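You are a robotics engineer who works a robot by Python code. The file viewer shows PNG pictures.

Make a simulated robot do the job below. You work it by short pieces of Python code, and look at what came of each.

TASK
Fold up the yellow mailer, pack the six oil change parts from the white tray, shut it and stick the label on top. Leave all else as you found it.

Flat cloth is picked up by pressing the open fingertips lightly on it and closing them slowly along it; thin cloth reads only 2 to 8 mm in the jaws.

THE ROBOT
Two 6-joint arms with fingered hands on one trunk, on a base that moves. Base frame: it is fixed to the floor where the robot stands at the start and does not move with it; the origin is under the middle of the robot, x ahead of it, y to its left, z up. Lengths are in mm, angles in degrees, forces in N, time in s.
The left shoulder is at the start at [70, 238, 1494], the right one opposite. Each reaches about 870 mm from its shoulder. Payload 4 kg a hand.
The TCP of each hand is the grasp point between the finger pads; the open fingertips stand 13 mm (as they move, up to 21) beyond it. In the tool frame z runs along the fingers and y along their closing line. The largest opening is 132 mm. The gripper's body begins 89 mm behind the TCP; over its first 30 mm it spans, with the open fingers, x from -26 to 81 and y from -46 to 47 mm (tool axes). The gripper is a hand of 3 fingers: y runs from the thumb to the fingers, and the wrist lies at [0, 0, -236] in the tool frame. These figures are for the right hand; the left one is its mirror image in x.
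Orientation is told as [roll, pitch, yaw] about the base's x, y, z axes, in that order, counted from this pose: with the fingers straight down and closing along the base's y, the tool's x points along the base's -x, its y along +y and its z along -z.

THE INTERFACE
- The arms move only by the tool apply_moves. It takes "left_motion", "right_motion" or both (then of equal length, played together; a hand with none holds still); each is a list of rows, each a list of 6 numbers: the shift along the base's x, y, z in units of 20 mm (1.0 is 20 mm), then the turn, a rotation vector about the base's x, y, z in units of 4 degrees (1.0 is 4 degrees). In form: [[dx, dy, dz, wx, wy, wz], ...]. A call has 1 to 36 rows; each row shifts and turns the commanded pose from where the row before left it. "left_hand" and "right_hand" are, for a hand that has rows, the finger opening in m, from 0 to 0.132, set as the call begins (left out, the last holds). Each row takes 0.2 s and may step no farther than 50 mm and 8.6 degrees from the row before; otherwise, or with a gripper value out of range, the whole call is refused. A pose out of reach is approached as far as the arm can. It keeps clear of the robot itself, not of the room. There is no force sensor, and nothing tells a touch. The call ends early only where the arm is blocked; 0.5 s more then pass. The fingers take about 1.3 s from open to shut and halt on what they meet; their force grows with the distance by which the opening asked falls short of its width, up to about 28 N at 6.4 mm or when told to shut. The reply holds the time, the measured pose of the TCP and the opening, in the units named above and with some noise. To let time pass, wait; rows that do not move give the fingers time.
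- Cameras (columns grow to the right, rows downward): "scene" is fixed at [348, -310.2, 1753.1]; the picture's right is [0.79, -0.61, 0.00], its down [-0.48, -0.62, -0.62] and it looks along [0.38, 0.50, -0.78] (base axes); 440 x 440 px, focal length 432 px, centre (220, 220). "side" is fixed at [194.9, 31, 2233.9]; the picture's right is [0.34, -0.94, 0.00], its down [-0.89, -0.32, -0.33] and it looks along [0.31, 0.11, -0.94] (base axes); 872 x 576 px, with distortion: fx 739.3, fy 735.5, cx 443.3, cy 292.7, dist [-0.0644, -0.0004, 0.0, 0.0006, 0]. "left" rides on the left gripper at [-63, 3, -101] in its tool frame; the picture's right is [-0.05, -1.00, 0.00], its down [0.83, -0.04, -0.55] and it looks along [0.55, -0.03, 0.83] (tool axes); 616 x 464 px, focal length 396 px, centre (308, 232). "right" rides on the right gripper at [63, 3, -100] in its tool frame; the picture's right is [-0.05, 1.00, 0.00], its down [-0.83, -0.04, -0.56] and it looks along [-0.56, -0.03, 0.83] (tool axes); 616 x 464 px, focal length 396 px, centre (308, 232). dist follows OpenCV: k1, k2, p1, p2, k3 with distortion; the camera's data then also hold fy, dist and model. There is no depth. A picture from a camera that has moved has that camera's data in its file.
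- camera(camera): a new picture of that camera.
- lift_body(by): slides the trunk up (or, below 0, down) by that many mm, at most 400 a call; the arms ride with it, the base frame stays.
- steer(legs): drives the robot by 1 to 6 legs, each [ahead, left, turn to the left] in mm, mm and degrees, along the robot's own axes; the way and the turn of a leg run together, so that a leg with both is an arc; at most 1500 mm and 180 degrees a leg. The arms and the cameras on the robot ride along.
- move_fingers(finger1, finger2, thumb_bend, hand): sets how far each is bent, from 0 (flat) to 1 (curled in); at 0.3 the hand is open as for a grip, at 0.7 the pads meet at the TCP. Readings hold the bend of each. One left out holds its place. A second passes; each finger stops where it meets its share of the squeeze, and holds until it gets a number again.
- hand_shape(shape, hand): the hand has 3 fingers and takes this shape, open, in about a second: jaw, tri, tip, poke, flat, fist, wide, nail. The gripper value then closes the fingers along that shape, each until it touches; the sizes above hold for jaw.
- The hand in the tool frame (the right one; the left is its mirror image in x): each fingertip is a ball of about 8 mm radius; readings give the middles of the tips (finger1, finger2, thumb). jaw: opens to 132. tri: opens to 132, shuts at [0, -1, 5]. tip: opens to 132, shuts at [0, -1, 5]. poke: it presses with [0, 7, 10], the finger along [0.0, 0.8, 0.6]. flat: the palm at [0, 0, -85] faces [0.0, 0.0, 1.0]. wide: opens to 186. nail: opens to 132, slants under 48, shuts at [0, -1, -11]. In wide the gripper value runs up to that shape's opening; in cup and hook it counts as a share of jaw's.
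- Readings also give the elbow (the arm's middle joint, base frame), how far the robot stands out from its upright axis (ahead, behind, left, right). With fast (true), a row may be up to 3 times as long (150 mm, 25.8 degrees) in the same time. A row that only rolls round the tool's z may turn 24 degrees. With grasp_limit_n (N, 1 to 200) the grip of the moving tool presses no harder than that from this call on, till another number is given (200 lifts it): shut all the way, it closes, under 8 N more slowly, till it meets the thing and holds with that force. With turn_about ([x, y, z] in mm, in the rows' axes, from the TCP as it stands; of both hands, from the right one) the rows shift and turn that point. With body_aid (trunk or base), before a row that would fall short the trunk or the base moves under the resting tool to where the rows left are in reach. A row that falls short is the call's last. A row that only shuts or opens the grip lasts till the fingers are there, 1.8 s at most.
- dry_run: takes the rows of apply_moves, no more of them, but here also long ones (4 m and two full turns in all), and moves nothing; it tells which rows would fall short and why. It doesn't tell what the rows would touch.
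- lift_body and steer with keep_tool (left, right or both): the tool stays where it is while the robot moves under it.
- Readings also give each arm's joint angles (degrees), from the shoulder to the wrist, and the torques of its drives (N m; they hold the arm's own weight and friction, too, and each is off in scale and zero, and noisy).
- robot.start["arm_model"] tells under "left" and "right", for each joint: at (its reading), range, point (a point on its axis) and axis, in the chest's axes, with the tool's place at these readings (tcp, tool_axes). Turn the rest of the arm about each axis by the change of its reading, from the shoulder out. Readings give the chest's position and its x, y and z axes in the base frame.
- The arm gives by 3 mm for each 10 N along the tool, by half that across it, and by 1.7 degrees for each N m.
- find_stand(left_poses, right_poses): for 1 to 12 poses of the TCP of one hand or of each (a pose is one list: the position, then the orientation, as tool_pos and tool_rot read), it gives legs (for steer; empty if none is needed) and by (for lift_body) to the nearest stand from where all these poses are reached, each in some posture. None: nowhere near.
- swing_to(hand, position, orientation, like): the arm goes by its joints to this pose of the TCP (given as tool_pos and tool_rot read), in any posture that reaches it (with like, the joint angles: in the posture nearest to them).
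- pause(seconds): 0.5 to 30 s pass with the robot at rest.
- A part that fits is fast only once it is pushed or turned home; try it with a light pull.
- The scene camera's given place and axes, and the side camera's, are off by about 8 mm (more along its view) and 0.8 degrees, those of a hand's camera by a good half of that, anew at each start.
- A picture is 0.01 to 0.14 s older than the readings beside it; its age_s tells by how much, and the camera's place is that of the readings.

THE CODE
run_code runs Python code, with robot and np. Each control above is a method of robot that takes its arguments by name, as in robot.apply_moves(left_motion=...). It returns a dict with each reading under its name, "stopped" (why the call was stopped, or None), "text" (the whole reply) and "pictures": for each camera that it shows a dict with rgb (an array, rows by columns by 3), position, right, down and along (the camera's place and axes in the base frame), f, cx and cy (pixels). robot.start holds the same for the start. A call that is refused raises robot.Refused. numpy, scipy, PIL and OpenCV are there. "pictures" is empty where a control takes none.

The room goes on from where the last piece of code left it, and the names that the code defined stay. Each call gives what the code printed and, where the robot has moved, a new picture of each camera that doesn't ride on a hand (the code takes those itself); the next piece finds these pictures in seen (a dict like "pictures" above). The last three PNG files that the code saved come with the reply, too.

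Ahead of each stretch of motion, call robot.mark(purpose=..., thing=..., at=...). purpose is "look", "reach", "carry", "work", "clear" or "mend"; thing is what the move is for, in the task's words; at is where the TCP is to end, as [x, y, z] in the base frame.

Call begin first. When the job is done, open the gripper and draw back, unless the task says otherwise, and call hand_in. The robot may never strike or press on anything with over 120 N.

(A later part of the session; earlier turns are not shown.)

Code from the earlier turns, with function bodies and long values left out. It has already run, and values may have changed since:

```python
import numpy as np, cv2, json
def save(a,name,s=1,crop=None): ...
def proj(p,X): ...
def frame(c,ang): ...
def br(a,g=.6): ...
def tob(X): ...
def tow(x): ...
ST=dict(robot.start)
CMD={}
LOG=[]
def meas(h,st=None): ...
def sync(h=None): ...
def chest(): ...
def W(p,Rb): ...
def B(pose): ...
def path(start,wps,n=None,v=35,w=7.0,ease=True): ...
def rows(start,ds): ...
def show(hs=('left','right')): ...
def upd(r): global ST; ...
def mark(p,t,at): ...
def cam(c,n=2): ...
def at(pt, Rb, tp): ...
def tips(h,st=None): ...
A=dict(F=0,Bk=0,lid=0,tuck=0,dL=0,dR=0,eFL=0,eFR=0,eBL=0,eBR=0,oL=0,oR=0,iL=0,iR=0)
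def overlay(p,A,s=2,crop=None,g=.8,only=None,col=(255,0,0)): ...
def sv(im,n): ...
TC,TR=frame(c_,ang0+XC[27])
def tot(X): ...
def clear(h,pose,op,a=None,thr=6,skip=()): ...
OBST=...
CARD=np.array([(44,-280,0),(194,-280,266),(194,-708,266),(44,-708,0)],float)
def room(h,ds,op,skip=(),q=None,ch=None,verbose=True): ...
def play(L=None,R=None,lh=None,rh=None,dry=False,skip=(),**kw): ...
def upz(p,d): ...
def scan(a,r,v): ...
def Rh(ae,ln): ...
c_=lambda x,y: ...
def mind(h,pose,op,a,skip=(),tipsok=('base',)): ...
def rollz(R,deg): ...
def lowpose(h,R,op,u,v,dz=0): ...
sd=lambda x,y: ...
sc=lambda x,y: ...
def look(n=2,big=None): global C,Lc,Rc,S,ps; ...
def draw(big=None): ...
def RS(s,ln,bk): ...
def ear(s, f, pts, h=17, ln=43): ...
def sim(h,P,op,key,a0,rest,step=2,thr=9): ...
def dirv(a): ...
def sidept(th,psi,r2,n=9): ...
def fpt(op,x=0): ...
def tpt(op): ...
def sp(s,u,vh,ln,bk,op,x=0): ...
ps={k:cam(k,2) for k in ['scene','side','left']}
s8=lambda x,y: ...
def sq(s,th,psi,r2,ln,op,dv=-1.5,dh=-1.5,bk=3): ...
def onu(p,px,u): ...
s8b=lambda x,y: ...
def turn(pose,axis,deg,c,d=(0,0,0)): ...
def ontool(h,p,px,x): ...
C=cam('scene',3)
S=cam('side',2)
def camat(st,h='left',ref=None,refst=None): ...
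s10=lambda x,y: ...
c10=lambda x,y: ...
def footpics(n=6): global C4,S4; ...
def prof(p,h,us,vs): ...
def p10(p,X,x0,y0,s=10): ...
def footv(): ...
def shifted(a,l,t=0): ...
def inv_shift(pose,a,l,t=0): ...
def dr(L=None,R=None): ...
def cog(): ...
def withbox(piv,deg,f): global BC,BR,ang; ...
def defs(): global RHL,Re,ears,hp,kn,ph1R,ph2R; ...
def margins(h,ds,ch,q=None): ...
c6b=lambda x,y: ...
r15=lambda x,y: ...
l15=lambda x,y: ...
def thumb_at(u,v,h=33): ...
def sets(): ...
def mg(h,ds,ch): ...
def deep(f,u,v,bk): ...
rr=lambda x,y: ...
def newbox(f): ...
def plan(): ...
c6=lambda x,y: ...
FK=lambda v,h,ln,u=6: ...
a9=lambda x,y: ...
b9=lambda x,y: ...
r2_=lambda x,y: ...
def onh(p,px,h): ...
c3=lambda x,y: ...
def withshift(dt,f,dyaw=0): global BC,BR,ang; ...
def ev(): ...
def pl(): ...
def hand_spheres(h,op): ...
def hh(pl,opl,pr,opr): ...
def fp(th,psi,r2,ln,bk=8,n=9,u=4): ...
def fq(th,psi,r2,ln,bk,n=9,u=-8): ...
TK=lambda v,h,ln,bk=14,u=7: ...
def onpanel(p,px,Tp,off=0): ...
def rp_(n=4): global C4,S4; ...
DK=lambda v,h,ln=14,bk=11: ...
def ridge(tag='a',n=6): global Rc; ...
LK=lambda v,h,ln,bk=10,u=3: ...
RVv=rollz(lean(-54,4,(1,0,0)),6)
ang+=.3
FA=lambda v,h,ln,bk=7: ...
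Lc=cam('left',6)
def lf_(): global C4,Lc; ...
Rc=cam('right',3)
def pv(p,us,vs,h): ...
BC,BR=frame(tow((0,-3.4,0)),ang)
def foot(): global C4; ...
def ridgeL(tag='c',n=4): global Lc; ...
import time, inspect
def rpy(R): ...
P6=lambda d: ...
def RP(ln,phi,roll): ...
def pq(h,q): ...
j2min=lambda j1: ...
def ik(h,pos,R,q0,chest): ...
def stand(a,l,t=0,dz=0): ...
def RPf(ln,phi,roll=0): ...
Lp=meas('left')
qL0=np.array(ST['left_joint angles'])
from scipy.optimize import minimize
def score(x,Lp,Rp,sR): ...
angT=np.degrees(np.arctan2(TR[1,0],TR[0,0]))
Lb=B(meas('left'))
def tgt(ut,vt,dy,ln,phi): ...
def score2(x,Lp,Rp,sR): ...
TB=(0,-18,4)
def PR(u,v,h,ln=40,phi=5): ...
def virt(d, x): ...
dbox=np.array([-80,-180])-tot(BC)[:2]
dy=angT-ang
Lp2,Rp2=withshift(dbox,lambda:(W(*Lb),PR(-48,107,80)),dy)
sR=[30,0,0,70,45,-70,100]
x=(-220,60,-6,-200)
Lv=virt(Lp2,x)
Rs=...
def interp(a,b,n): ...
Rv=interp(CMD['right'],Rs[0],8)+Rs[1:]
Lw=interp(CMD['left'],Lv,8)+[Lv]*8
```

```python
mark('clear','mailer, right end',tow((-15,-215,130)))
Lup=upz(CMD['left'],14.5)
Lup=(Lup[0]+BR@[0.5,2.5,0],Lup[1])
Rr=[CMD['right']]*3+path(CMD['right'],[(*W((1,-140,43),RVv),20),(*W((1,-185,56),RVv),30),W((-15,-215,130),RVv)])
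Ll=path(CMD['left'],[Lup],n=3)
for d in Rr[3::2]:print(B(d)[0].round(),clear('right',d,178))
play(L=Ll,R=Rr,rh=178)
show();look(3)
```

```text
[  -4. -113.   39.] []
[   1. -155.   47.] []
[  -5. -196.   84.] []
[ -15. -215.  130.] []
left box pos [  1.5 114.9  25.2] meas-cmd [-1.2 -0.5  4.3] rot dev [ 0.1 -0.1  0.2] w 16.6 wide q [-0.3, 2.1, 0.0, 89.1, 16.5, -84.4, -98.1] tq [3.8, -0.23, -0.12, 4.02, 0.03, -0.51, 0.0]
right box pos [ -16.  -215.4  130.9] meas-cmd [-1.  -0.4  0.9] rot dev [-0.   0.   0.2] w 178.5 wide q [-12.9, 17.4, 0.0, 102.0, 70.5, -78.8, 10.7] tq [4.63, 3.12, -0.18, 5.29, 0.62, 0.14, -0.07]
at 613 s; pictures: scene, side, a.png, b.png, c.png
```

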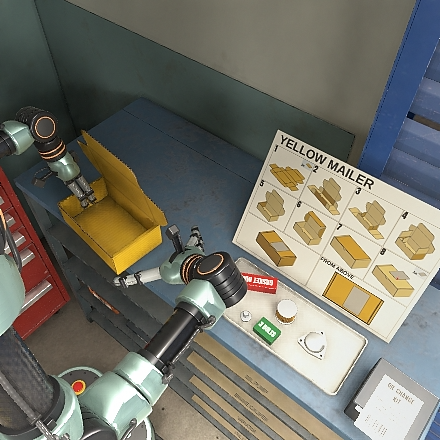

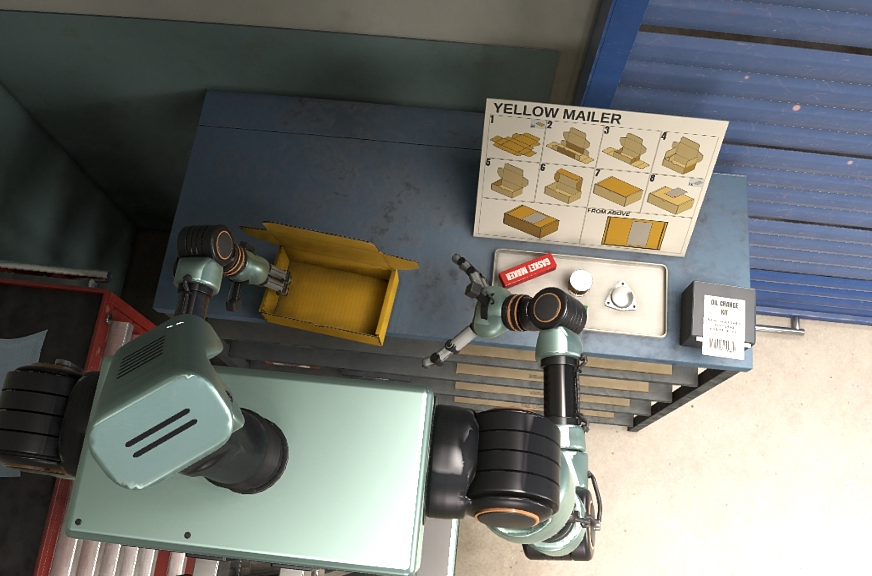

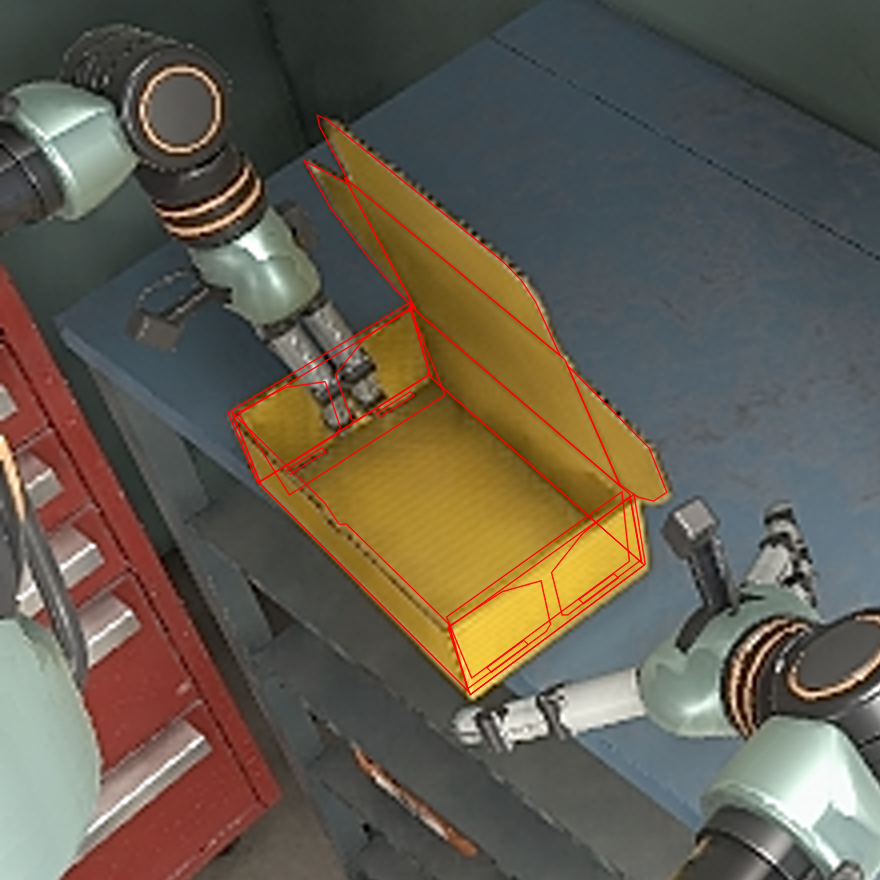

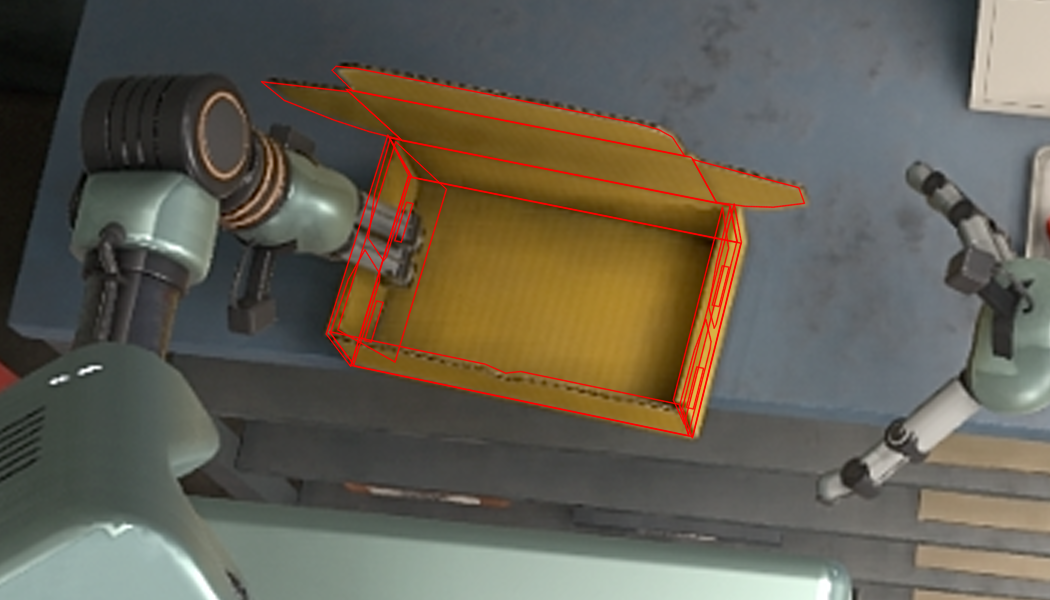

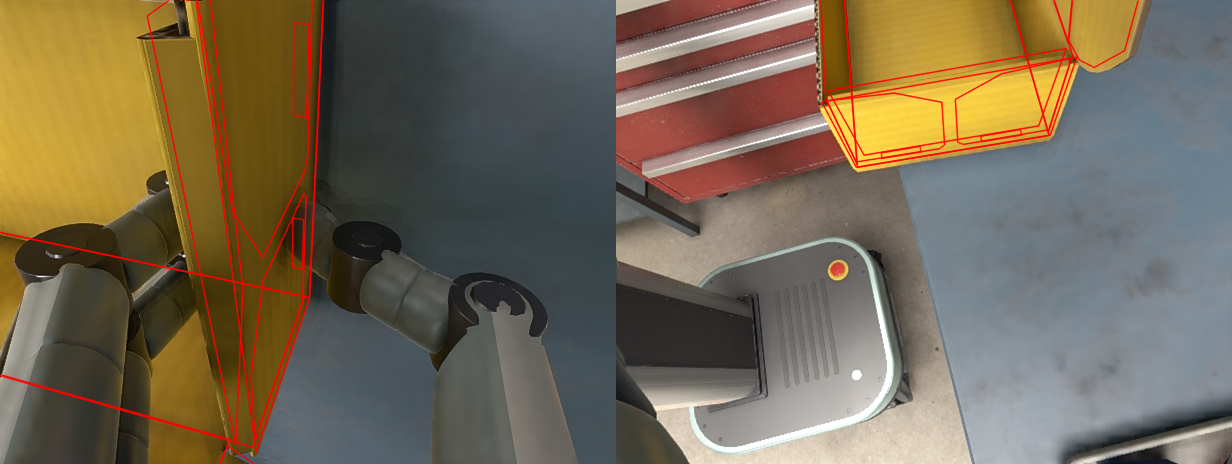

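```python
for x in((0,0,0,-140),(-100,0,0,-140),(-205,0,0,-140)):
    ch=stand(*x);print(x,[ (ik(h,*meas(h),ST[h+'_joint angles'],ch)[0].round(),round(ik(h,*meas(h),ST[h+'_joint angles'],ch)[2])) for h in('left','right')], room('left',[meas('left')],20,ch=ch),room('right',[meas('right')],178,ch=ch))
Lb=B(meas('left'));Lb=(Lb[0]+[0,0,0],Lb[1])
L_before=meas('left');Cl_before=CMD['left']
mark('reach','mailer, left inner wall',meas('left')[0])
r=upd(robot.lift_body(by=-140,keep_tool='both'));print(r['text'][:400]);show()
```

```text
left room {}
right room {}
(0, 0, 0, -140) [(array([   3.,    4.,    0.,  111.,   19., -108.,  -90.]), 7), (array([-10.,  29.,   0., 124.,  77., -82.,  35.]), 20)] {} {}
left room {}
right room {}
(-100, 0, 0, -140) [(array([  20.,    3.,    0.,   89.,   17., -104.,  -93.]), 11), (array([  9.,  18.,   0., 105.,  71., -93.,  31.]), 22)] {} {}
left room {}
right room {}
(-205, 0, 0, -140) [(array([ 41.,   2.,   0.,  55.,  16., -92., -97.]), 17), (array([ 28.,  11.,   0.,  79.,  64., -94.,  22.]), 21)] {} {}
time_s: 615.2
left_tool_pos: [528.0, 495.5, 908.0]
left_tool_rot: [13.8, 6.1, -172.1]
left_width: 16.3
left_shape: wide
left_bend: [0.66, 0.66, 0.68]
left_fingertips: [[-12.2, 16.3, 4.2], [12.7, 15.1, 4.7], [0.8, -2.5, -3.1]]
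left_joint angles: [2.2, 3.2, 0.0, 112.0, 18.6, -108.5, -90.3]
left_joint torques: [4.76, 0.3, -0.09, 3.75, 0.02, 0.05, -0.06]
left_elbow: [201.3, 473.7, 1035.3]
right_tool_p
left box pos [ -0.5 114.6  25.4] meas-cmd [-3.1 -0.8  4.5] rot dev [ 0.1 -0.1  0.2] w 16.3 wide q [2.2, 3.2, 0.0, 112.0, 18.6, -108.5, -90.3] tq [4.76, 0.3, -0.09, 3.75, 0.02, 0.05, -0.06]
right box pos [ -15.2 -215.9  130.8] meas-cmd [-0.2 -0.9  0.8] rot dev [ 0.1 -0.1  0.2] w 178.5 wide q [-10.6, 30.1, 0.0, 123.9, 78.6, -81.1, 35.1] tq [5.23, 5.37, -0.01, 4.48, 0.4, 0.48, -0.09]
at 615 s; pictures: scene, side
```

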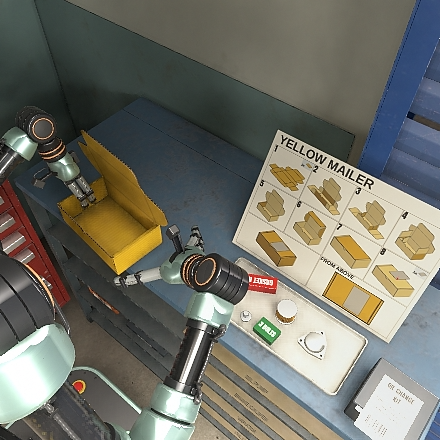

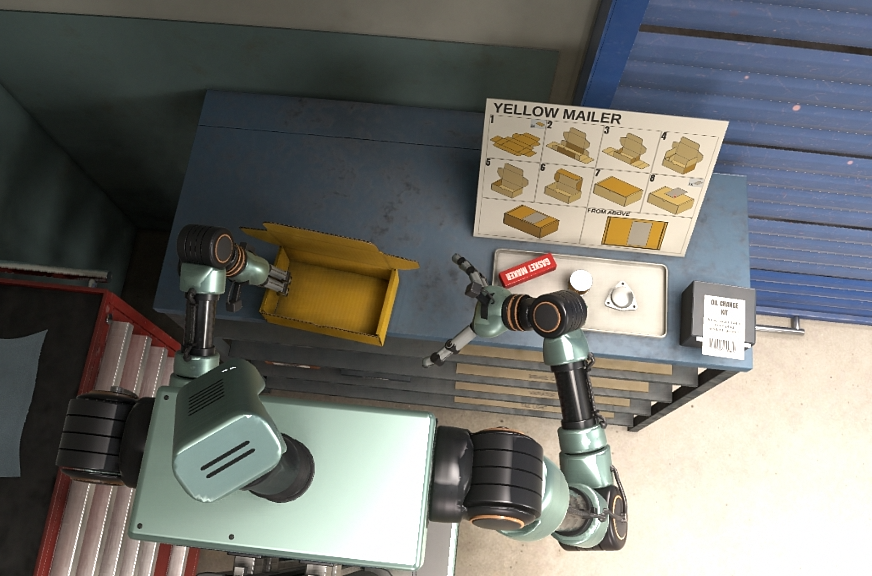

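```python
r=upd(robot.steer(legs=[[-200,0,0]],keep_tool='both'));show()
print(r['robot x, y, heading'],tot(chest()[0]))
print(robot.dry_run(left_motion=[[0]*6],right_motion=[[0]*6])['text'])
print(meas('left')[0]+np.array(ST['left_fingertips'])@meas('left')[1].T)
print(meas('right')[0]+np.array(ST['right_fingertips'])@meas('right')[1].T)
look(3)
```

```text
left box pos [  1.3 114.4  25.7] meas-cmd [-1.3 -1.   4.8] rot dev [ 0.2 -0.1  0.3] w 15.9 wide q [38.9, 1.4, 0.0, 59.1, 15.6, -93.5, -96.5] tq [12.04, 0.69, -0.15, 4.8, -0.08, 0.19, 0.02]
right box pos [ -13.9 -216.8  130.6] meas-cmd [ 1.1 -1.8  0.6] rot dev [-0.1 -0.2  0. ] w 178.5 wide q [26.0, 12.4, 0.0, 81.4, 65.1, -94.1, 22.7] tq [13.38, 2.24, -0.12, 5.81, 0.46, 0.36, 0.01]
[-29.3, 150.2, 14.2] [-733.6 -108.3  471.7]
every row is in reach
left fingertips at the last pose, as now bent (base frame): [[521.0, 478.0, 907.0], [544.0, 481.0, 908.0], [530.0, 500.0, 910.0]]
right fingertips at the last pose, as now bent (base frame): [[658.0, 170.0, 1023.0], [657.0, 156.0, 1003.0], [463.0, 153.0, 1026.0]]
[[520.1 477.2 906.8]
 [543.6 480.6 908.4]
 [529.9 498.7 910.8]]
[[ 657.8  168.2 1023.4]
 [ 656.1  154.5 1003.3]
 [ 462.8  151.7 1025.5]]
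at 620 s; pictures: scene, side, a.png, b.png, c.png
```

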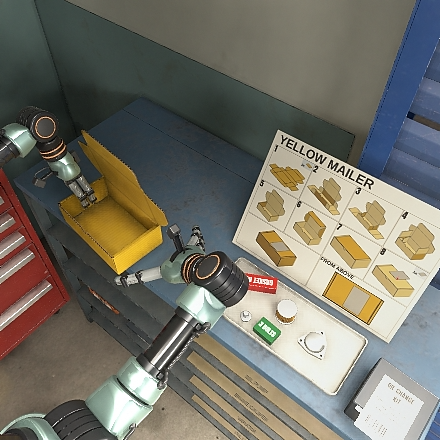

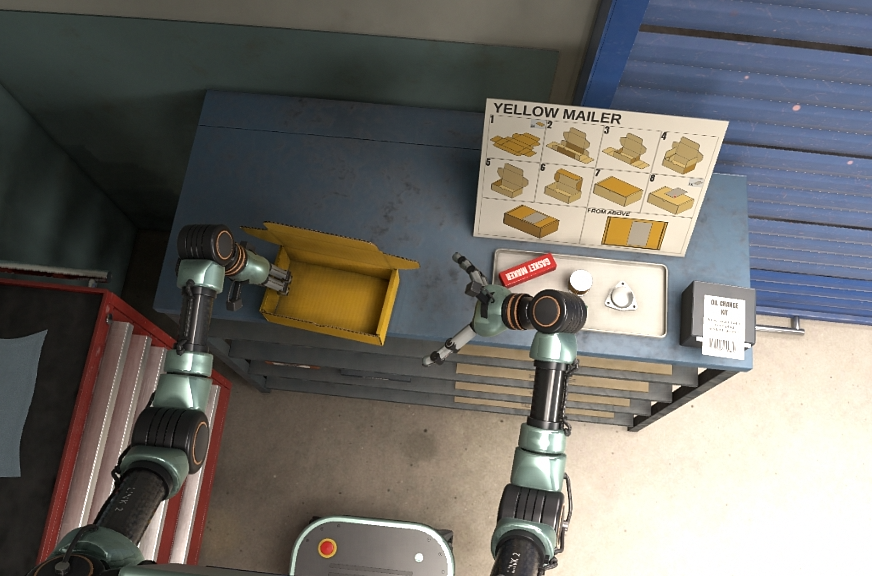

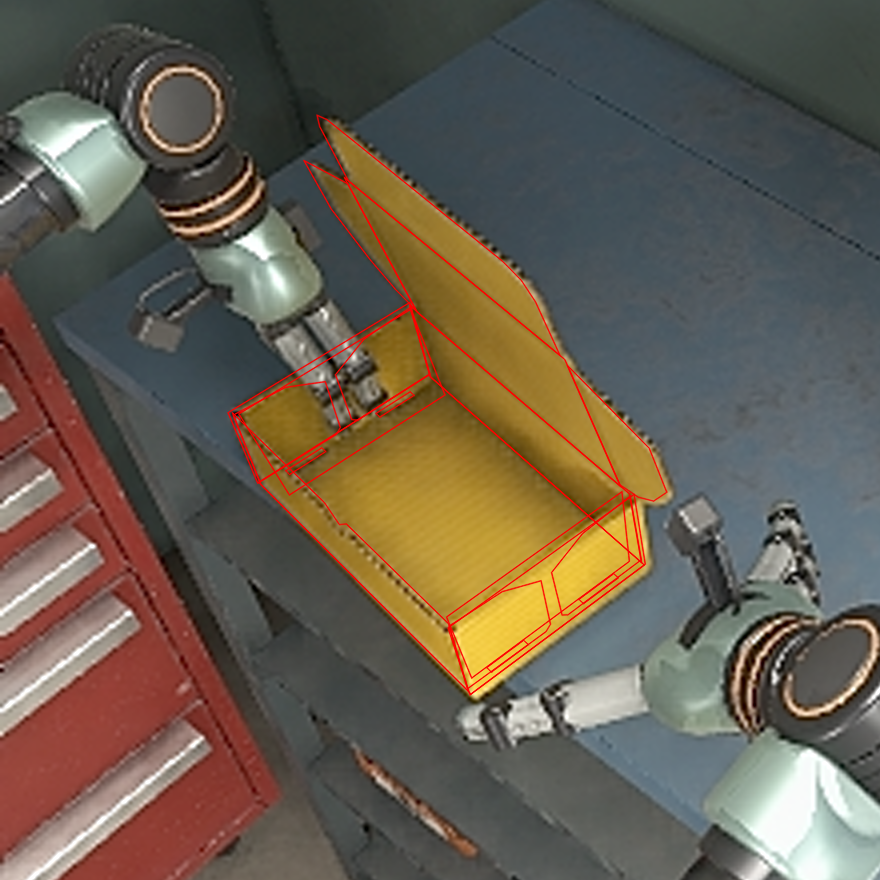

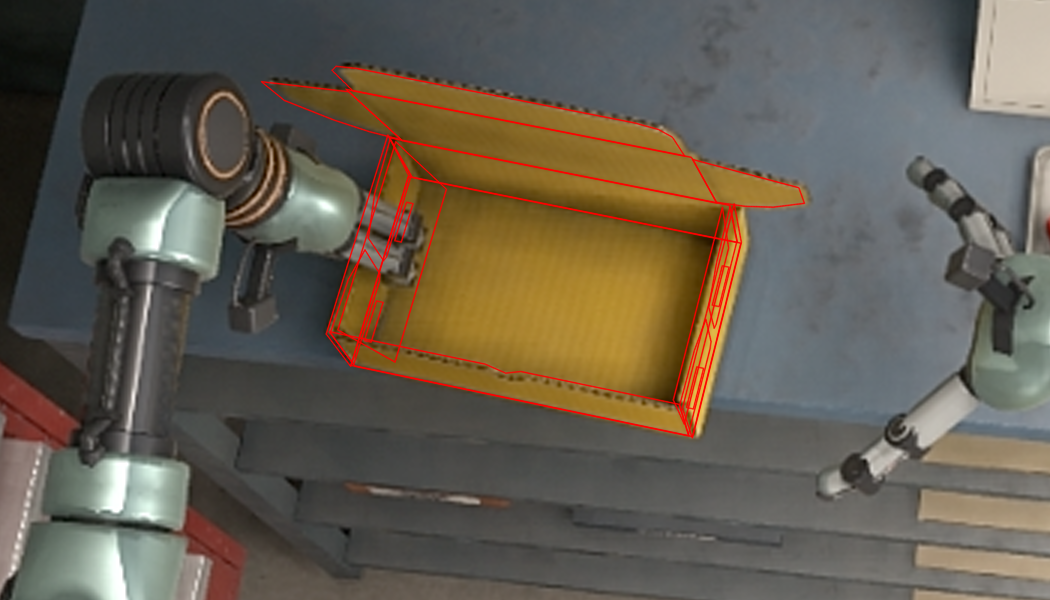

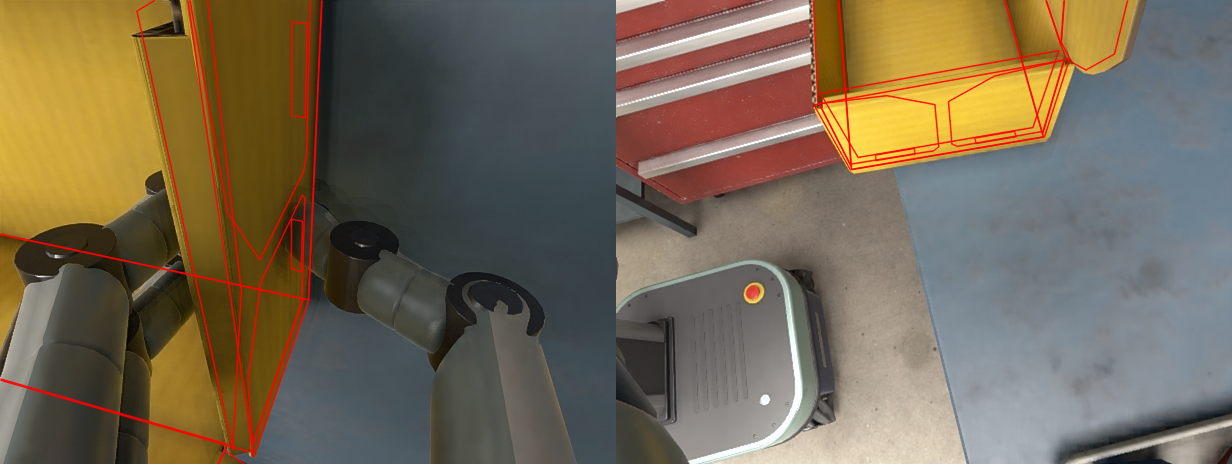

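```python
sync();BC,BR=frame(tow((0,-2.3,0)),ang);A['iL']=176
Lb=B(meas('left'));qL0=np.array(ST['left_joint angles']);ch=chest()
for ut in(-95,-85):
  for vt in(-150,-165,-180):
    for yw in(0,4,8):
      d=np.array([ut,vt])-tot(BC)[:2]
      Lp2,Rp2=withshift(d,lambda:(W(*Lb),PR(-48,107,80)),angT+yw-ang)
      ql,el,ml=ik('left',*Lp2,qL0,ch);qr,er,mr=ik('right',*Rp2,sR,ch);print(ut,vt,yw,round(ml,1),ql.round(),round(mr,1),qr.round())
```

```text
-95 -150 0 3.9 [ 43. -12.   0.  50.   4. -86. -84.] -2.7 [ 33. -16.   0.  66.  26. -89. 105.]
-95 -150 4 2.3 [ 40. -13.   0.  55.   3. -87. -80.] -1.8 [ 34. -15.   0.  64.  27. -92. 102.]
-95 -150 8 0.6 [ 37. -14.   0.  60.   1. -88. -76.] -0.8 [ 35. -14.   0.  63.  28. -94.  99.]
-95 -165 0 2.6 [ 44. -13.   0.  48.   3. -85. -83.] -1.2 [ 33. -14.   0.  67.  27. -91. 105.]
-95 -165 4 0.9 [ 40. -14.   0.  54.   1. -86. -79.] -0.2 [ 34. -13.   0.  66.  28. -93. 102.]
-95 -165 8 -0.9 [ 38. -15.   0.  59.  -0. -87. -75.] 0.7 [ 34. -13.   0.  64.  30. -95.  98.]
-95 -180 0 1.5 [ 44. -15.   0.  47.   2. -84. -82.] 0.4 [ 32. -12.   0.  68.  29. -92. 105.]
-95 -180 4 -0.4 [ 41. -16.   0.  52.   0. -85. -78.] 1.3 [ 33. -12.   0.  67.  30. -94. 101.]
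-95 -180 8 -2.2 [ 38. -17.   0.  57.  -2. -86. -74.] 2.3 [ 34. -11.   0.  65.  31. -96.  98.]
-85 -150 0 5.2 [ 46. -12.   0.  45.   5. -84. -84.] -1.5 [ 35. -15.   0.  62.  26. -88. 105.]
-85 -150 4 3.5 [ 43. -12.   0.  51.   3. -85. -80.] -0.5 [ 36. -14.   0.  61.  28. -90. 102.]
-85 -150 8 1.8 [ 40. -13.   0.  56.   2. -87. -76.] 0.4 [ 37. -14.   0.  59.  29. -92.  98.]
-85 -165 0 4.0 [ 47. -13.   0.  43.   4. -83. -83.] -0.0 [ 35. -13.   0.  63.  28. -89. 105.]
-85 -165 4 2.2 [ 43. -14.   0.  49.   2. -84. -79.] 0.9 [ 36. -13.   0.  62.  29. -91. 101.]
-85 -165 8 0.4 [ 40. -15.   0.  54.   0. -86. -75.] 1.8 [ 37. -12.   0.  61.  30. -94.  98.]
-85 -180 0 2.9 [ 48. -14.   0.  41.   3. -81. -81.] 1.5 [ 34. -12.   0.  64.  29. -90. 104.]
-85 -180 4 1.0 [ 44. -15.   0.  47.   1. -83. -77.] 2.4 [ 35. -11.   0.  63.  30. -93. 101.]
-85 -180 8 -0.9 [ 41. -16.   0.  53.  -1. -85. -74.] 3.3 [ 36. -11.   0.  62.  31. -95.  98.]
at 620 s; pictures: none, as the robot has not moved
```

```python
for ut in(-78,-70):
  for vt in(-175,-187):
    for yw in(-5,-2,1):
      d=np.array([ut,vt])-tot(BC)[:2]
      Lp2,Rp2=withshift(d,lambda:(W(*Lb),PR(-48,107,80,41,4)),angT+yw-ang)
      ql,el,ml=ik('left',*Lp2,qL0,ch);qr,er,mr=ik('right',*Rp2,sR,ch);print(ut,vt,yw,round(ml,1),ql.round(),round(mr,1),qr.round())
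print(CARD)
```

```text
-78 -175 -5 6.9 [ 58. -13.   0.  22.   7. -74. -87.] 1.3 [ 36. -12.   0.  62.  29. -86. 107.]
-78 -175 -2 5.3 [ 53. -13.   0.  32.   5. -78. -84.] 2.0 [ 36. -12.   0.  61.  30. -88. 104.]
-78 -175 1 3.9 [ 49. -14.   0.  39.   4. -80. -81.] 2.7 [ 37. -11.   0.  60.  31. -89. 102.]
-78 -187 -5 6.5 [ 61. -14.   0.  16.   7. -71. -86.] 2.5 [ 35. -11.   0.  63.  30. -87. 107.]
-78 -187 -2 4.5 [ 54. -14.   0.  30.   4. -77. -83.] 3.2 [ 36. -11.   0.  62.  31. -89. 104.]
-78 -187 1 3.1 [ 50. -15.   0.  37.   3. -79. -80.] 3.9 [ 37. -10.   0.  61.  32. -90. 102.]
-70 -175 -5 8.1 [ 64. -12.   0.  11.   8. -68. -88.] 2.2 [ 38. -12.   0.  59.  30. -85. 107.]
-70 -175 -2 6.6 [ 57. -13.   0.  24.   6. -74. -84.] 2.9 [ 38. -12.   0.  58.  31. -87. 104.]
-70 -175 1 5.0 [ 52. -13.   0.  33.   4. -78. -81.] 3.6 [ 39. -11.   0.  57.  32. -88. 101.]
-70 -187 -5 7.0 [ 64. -13.   0.  11.   8. -67. -87.] 3.4 [ 37. -11.   0.  60.  31. -86. 106.]
-70 -187 -2 6.1 [ 60. -14.   0.  19.   6. -71. -83.] 4.1 [ 38. -10.   0.  59.  32. -87. 104.]
-70 -187 1 4.3 [ 53. -14.   0.  31.   4. -76. -80.] 4.8 [ 39. -10.   0.  58.  33. -89. 101.]
[[  44. -280.    0.]
 [ 194. -280.  266.]
 [ 194. -708.  266.]
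 [  44. -708.    0.]]
at 620 s; pictures: none, as the robot has not moved
```

```python
dbox=np.array([-76,-182])-tot(BC)[:2];dy=angT+1-ang
Lp2,Rh2=withshift(dbox,lambda:(W(*Lb),PR(-52,50,140,41,4)),dy)
n=12
fr=np.r_[0,0,0,np.cumsum(np.r_[.4,.8,[1]*(n-4),.8,.4])/(n-1.6)]
Ll=[withshift(dbox*f,lambda:W(*Lb),dy*f) for f in fr]
Rr=path(CMD['right'],[Rh2],n=len(Ll))
for i,f in enumerate(fr):
    op=max(18,178-26*(i-0.5))
    print(i,round(f,2),withshift(dbox*f,lambda:(B(Rr[i])[0].round(),clear('right',Rr[i],op,thr=14)),dy*f),hh(Ll[i],10,Rr[i],op))
play(L=Ll,R=Rr,dry=True)
```

```text
0 0.0 (array([ -13., -211.,  131.]), []) (302, 'A1', 'Ttip')
1 0.0 (array([ -12., -205.,  131.]), []) (283, 'A1', 'Ttip')
2 0.0 (array([ -11., -198.,  131.]), []) (265, 'A1', 'Ttip')
3 0.04 (array([ -13., -186.,  131.]), []) (247, 'A0', 'Ttip')
4 0.12 (array([ -17., -168.,  131.]), []) (227, 'A0', 'Ttip')
5 0.21 (array([ -23., -147.,  131.]), []) (208, 'A0', 'Ttip')
6 0.31 (array([ -29., -125.,  131.]), []) (189, 'A0', 'Ttip')
7 0.4 (array([ -34., -104.,  131.]), []) (171, 'A0', 'Ttip')
8 0.5 (array([-38., -82., 131.]), []) (150, 'A0', 'Ttip')
9 0.6 (array([-42., -60., 131.]), []) (129, 'A0', 'Ttip')
10 0.69 (array([-46., -38., 131.]), ['tuck:cam 11']) (109, 'A0', 'Ttip')
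11 0.79 (array([-49., -16., 131.]), ['tuck:cam 13']) (88, 'A0', 'Ttip')
12 0.88 (array([-51.,   6., 131.]), []) (68, 'A0', 'Ttip')
13 0.96 (array([-53.,  24., 131.]), []) (51, 'A0', 'Ttip')
14 1.0 (array([-53.,  34., 131.]), []) (43, 'A0', 'Ttip')
left room {}
right room {}
left rows 15 ik err 0.0 margin 4 maxstep 3 end q [ 50. -14.   0.  37.   3. -79. -80.] []
right rows 15 ik err 0.0 margin 10 maxstep 6 end q [  37.   -5.    0.   71.   38. -101.  106.] []
every row is in reach
at 620 s; pictures: scene, side
```

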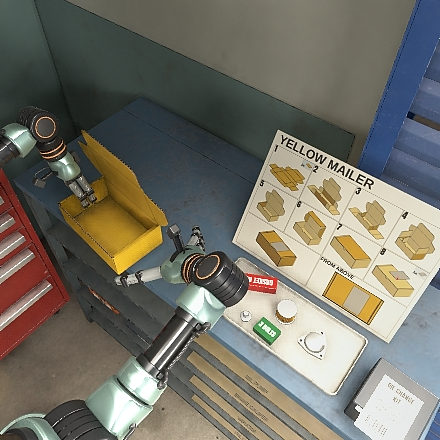

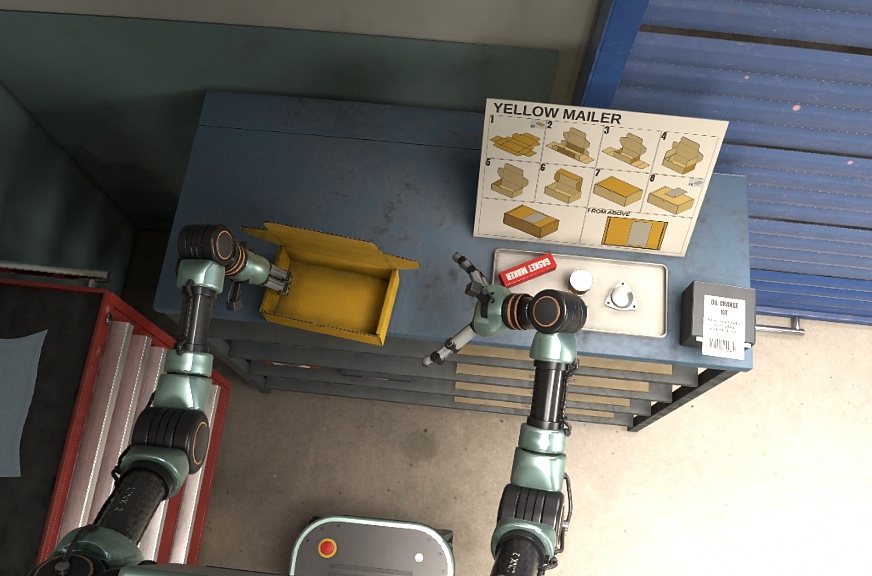

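```python
Rh2=withshift(dbox,lambda:PR(-58,52,122,41,4),dy)
Rr=path(CMD['right'],[Rh2],n=len(Ll))
print([withshift(dbox*f,lambda:clear('right',Rr[i],max(18,178-26*(i-0.5)),thr=14),dy*f) for i,f in enumerate(fr)])
mark('carry','mailer',Lp2[0])
play(L=Ll,R=Rr,rh=18)
BC,BR=frame(BC+TR@np.r_[dbox,0],ang+dy);ang+=dy
show();look(3)
```

```text
[[], [], [], [], [], [], [], [], [], [], [], [], [], [], []]
left box pos [  4.7 118.3  24. ] meas-cmd [ 3.4  1.6 -1.7] rot dev [-0.4  0.1 -0.2] w 15.9 wide q [49.9, -14.3, 0.0, 37.4, 3.6, -79.5, -80.5] tq [14.48, -3.11, -0.17, 4.82, 0.29, 0.01, -0.01]
right box pos [-57.8  38.7 113.4] meas-cmd [1.3 2.9 0.2] rot dev [-0.1  0.1  0.1] w 18.4 wide q [35.1, -5.0, 0.0, 72.3, 37.1, -99.7, 105.4] tq [14.74, -1.55, -0.24, 5.34, 0.47, 0.18, -0.08]
at 623 s; pictures: scene, side, a.png, b.png, c.png
```

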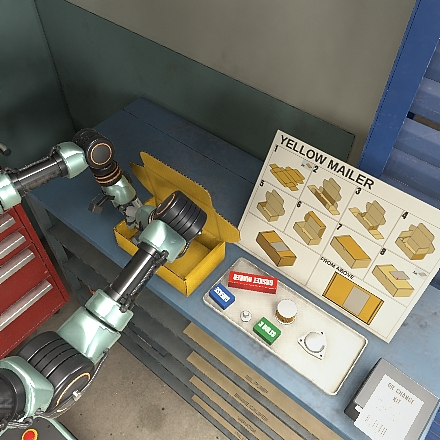

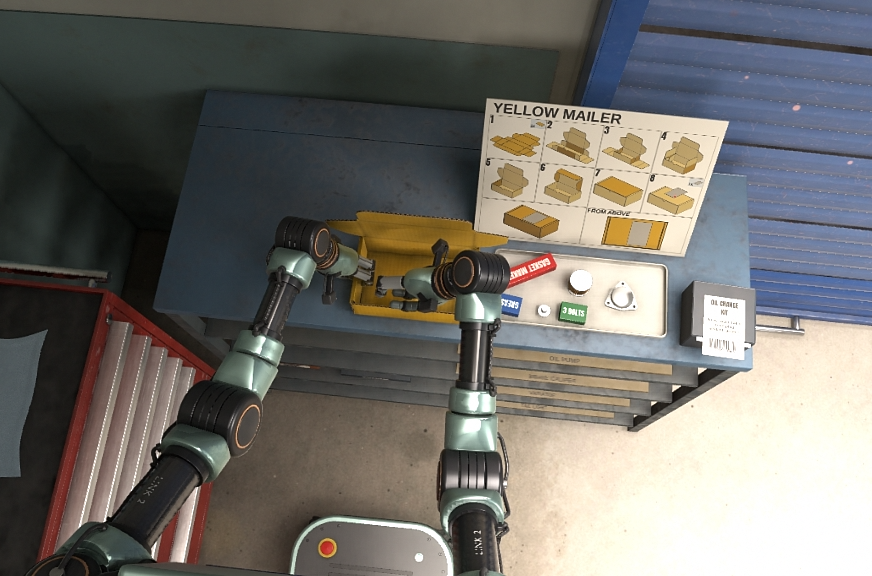

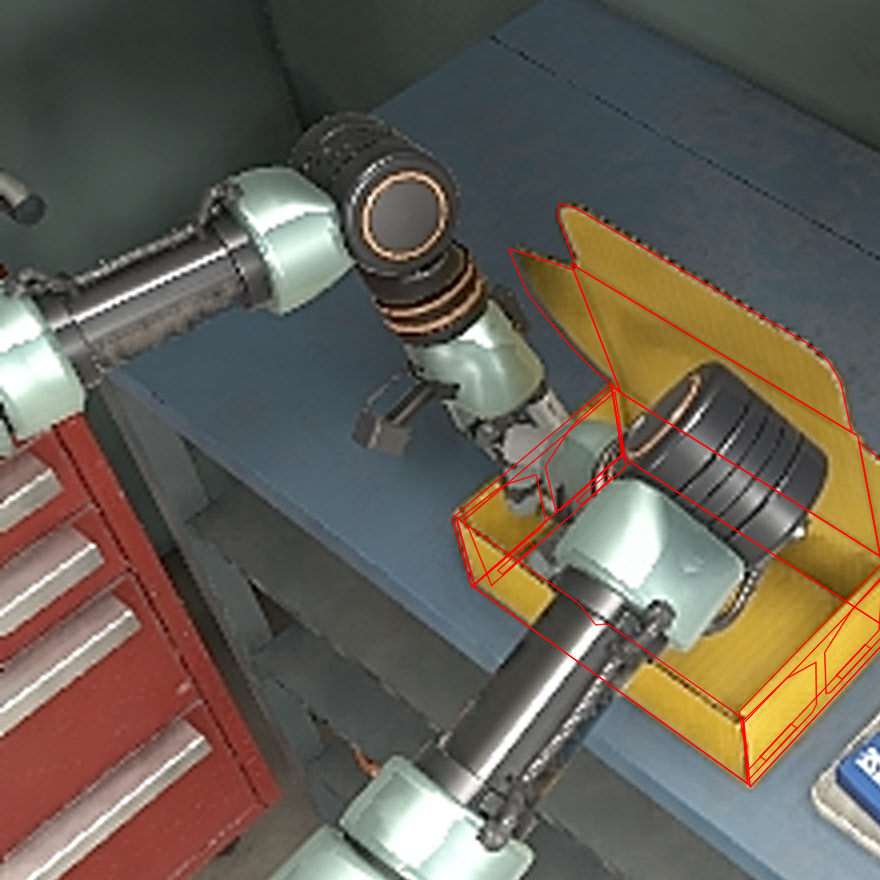

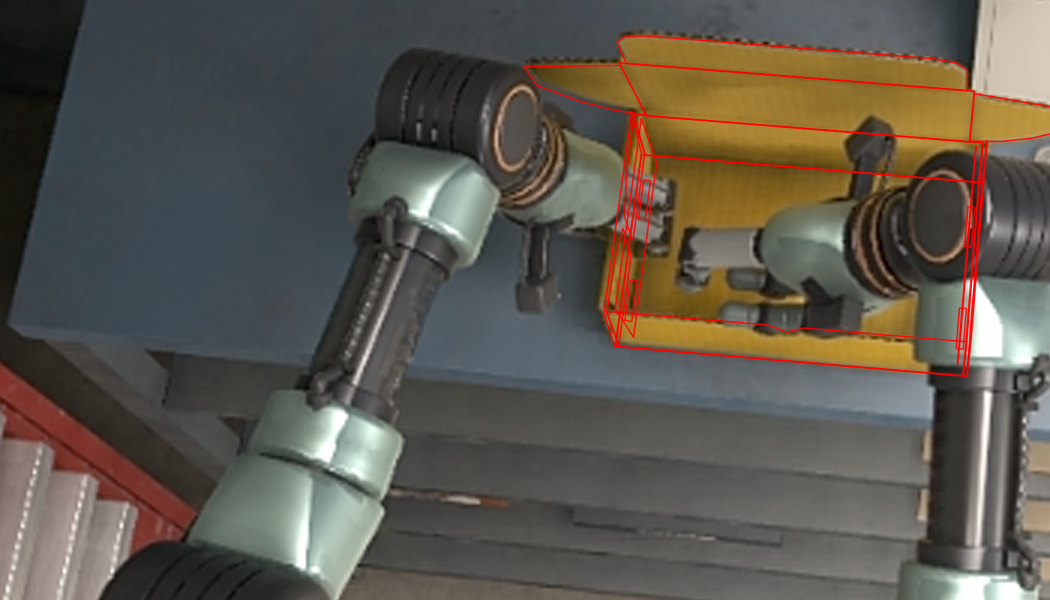

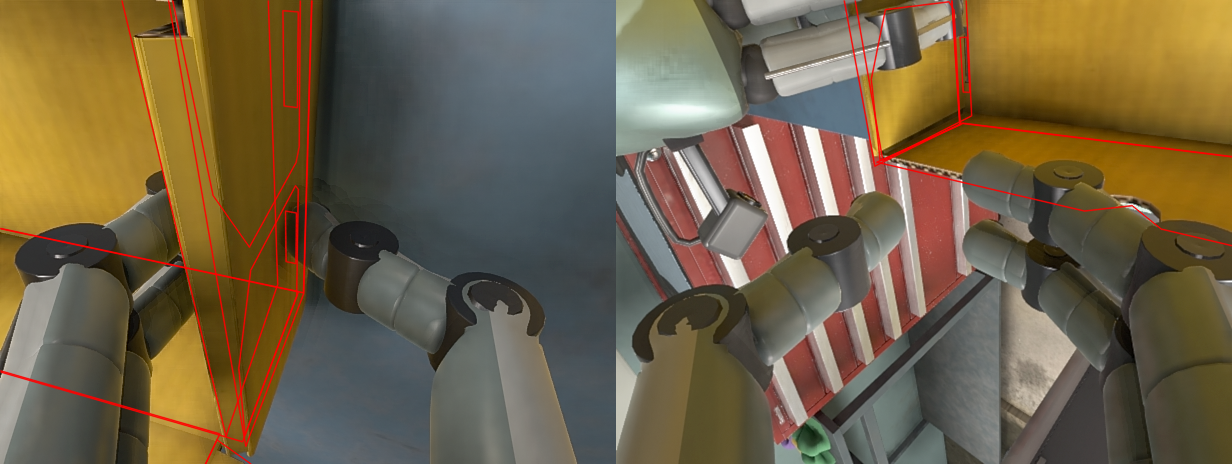

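```python
BC,BR=frame(tow((2.5,2.2,0)),ang)
def draw(big=None):
    x,y=proj(C,tow((0,0,70)))[0].astype(int);sv(overlay(C,A,5,crop=(x-90,y-90,x+90,y+90)),'a.png')
    x,y=proj(S,tow((0,0,70)))[0].astype(int);sv(overlay(S,A,4,crop=(x-140,y-85,x+140,y+85)),'b.png')
    sv(overlay(ps[big],A,2) if big else np.hstack([overlay(Lc,A,1),overlay(Rc,A,1)]),'c.png')
Rc=cam('right',6);Lc=cam('left',4)
save(br(Rc['rgb'],.7),'a.png',5,(210,0,400,190));sv(overlay(Rc,A,5,crop=(210,0,400,190)),'b.png');sv(overlay(Lc,A,2),'c.png')
print(tob(Rc['position']),tob(Lc['position']),tips('left'))
```

```text
[ -2.3 -31.1 185. ] [-74.4 140.  120.5] [[ -9.9  99.2  22.6]
 [ 13.9  99.4  24.2]
 [  2.8 119.3  26.5]]
at 623 s; pictures: a.png, b.png, c.png
```

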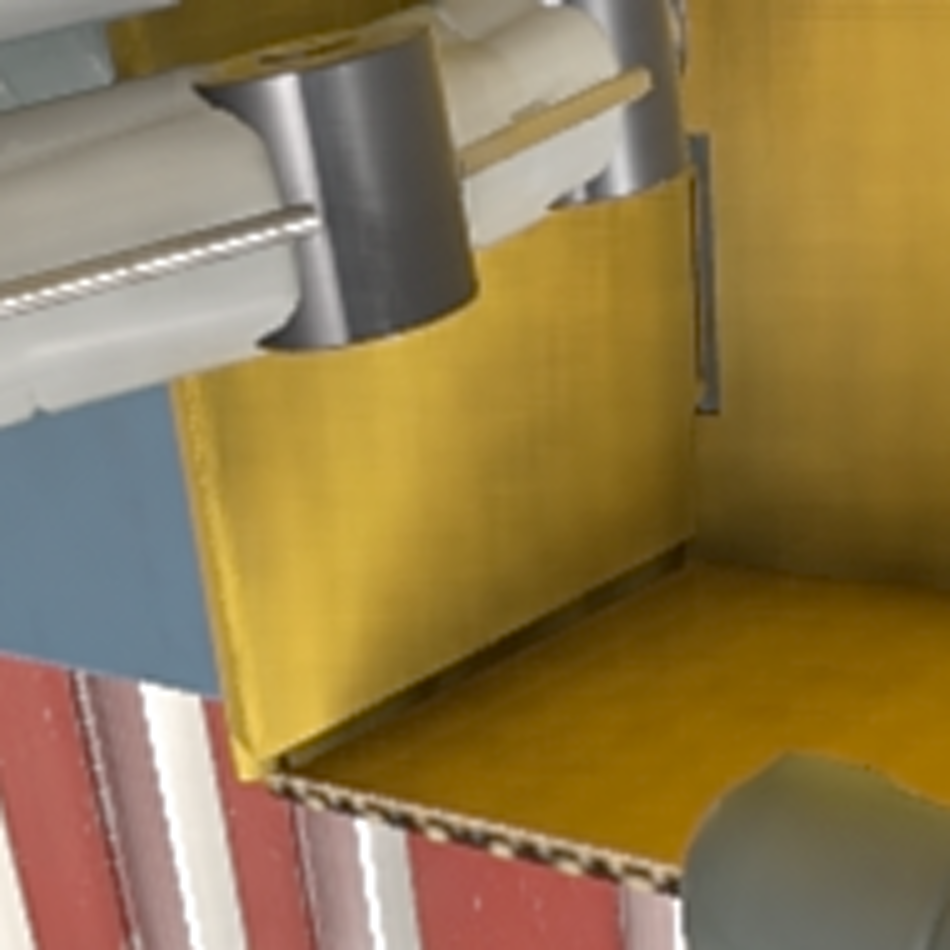

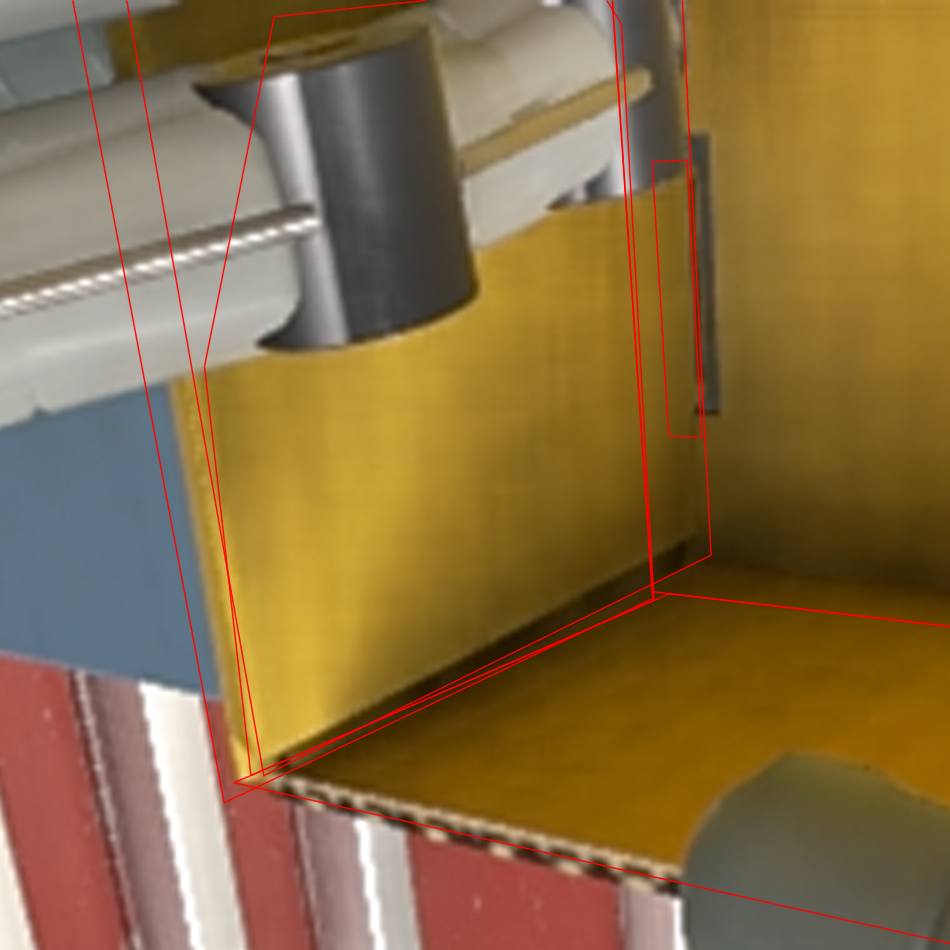

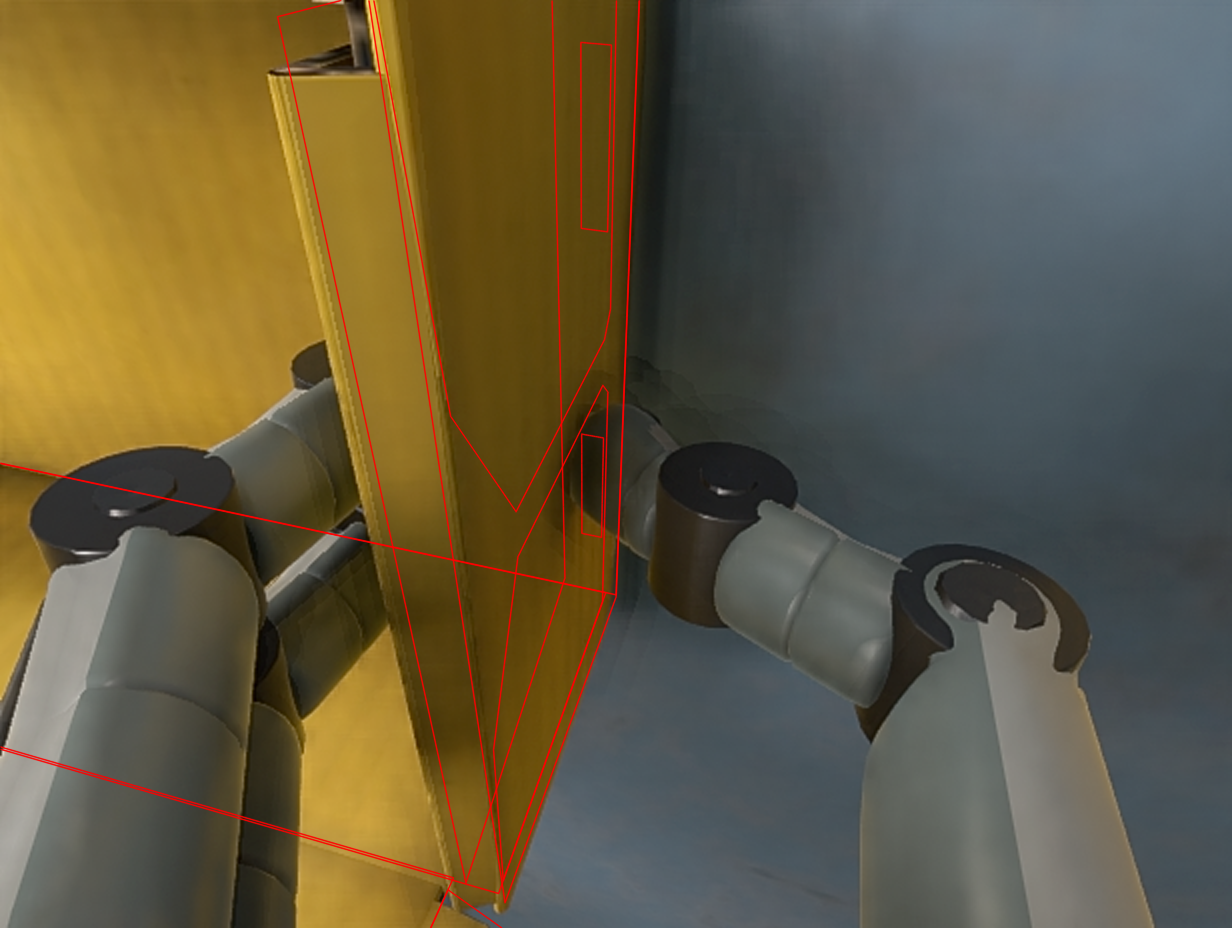

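```python
mark('reach','mailer, top of left inner wall',PR(-48,108,90,41,4)[0])
r=upd(robot.move_fingers(hand='right',finger1=1.0,finger2=1.0));print(r['right_bend'],r['right_fingertips'])
```

```text
[0.88, 0.88, 0.4] [[11.2, -20.1, -20.9], [-12.2, -20.0, -21.4], [0.5, -19.2, 4.1]]
at 625 s; pictures: scene, side
```

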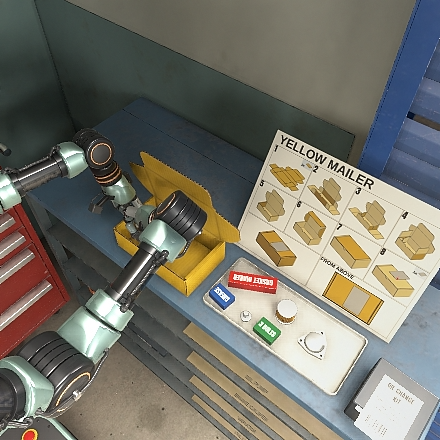

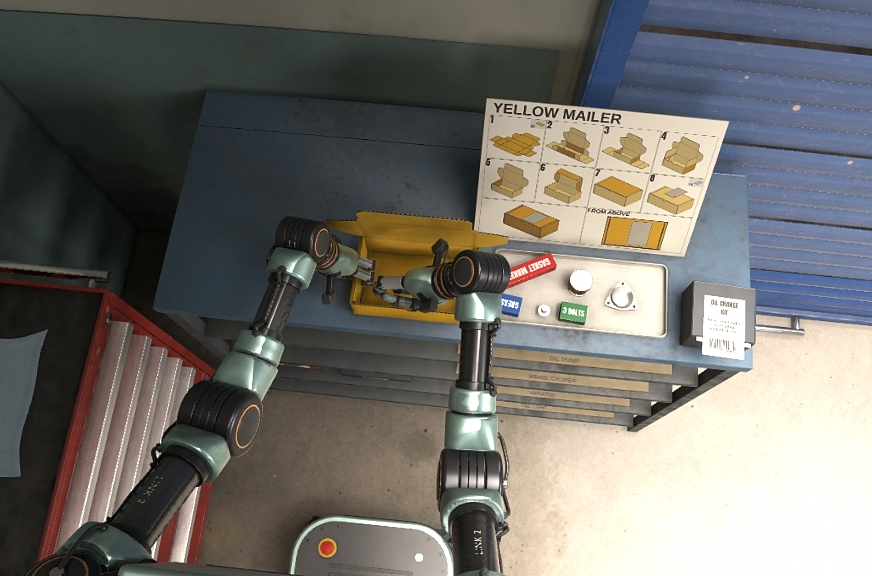

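```python
Rc=cam('right',2);save(br(Rc['rgb'],.8),'a.png',2)
for l in LOG[-3:]:print(l.get('right_bend'),l.get('right_fingertips'),l.get('right_shape'))
print([ (l['left_bend'],l['left_fingertips']) for l in LOG if 'left_bend' in l and l['left_bend'][1]>0.85][:4])
```

```text
[0.07, 0.08, 0.0] [[12.2, 98.2, -10.1], [-12.1, 97.1, -9.2], [-0.3, -97.1, -12.0]] wide
[0.65, 0.65, 0.64] [[12.2, 15.4, 5.2], [-11.3, 17.1, 4.8], [-0.3, -18.0, 4.4]] wide
[0.88, 0.88, 0.4] [[11.2, -20.1, -20.9], [-12.2, -20.0, -21.4], [0.5, -19.2, 4.1]] fingers
[([0.49, 0.99, 0.36], [[-12.4, 43.0, 4.8], [12.1, -21.2, -42.1], [0.0, -43.9, 2.8]]), ([0.49, 1.0, 0.35], [[-12.4, 43.0, 4.8], [12.4, -21.7, -44.3], [0.0, -43.9, 2.8]]), ([0.75, 1.0, 0.42], [[-12.2, 1.0, -4.7], [12.4, -21.7, -44.3], [0.4, -33.1, 0.9]]), ([0.76, 1.0, 0.44], [[-12.5, 0.1, -5.3], [12.4, -21.7, -44.3], [-0.5, -29.6, 0.0]])]
at 625 s; pictures: a.png
```

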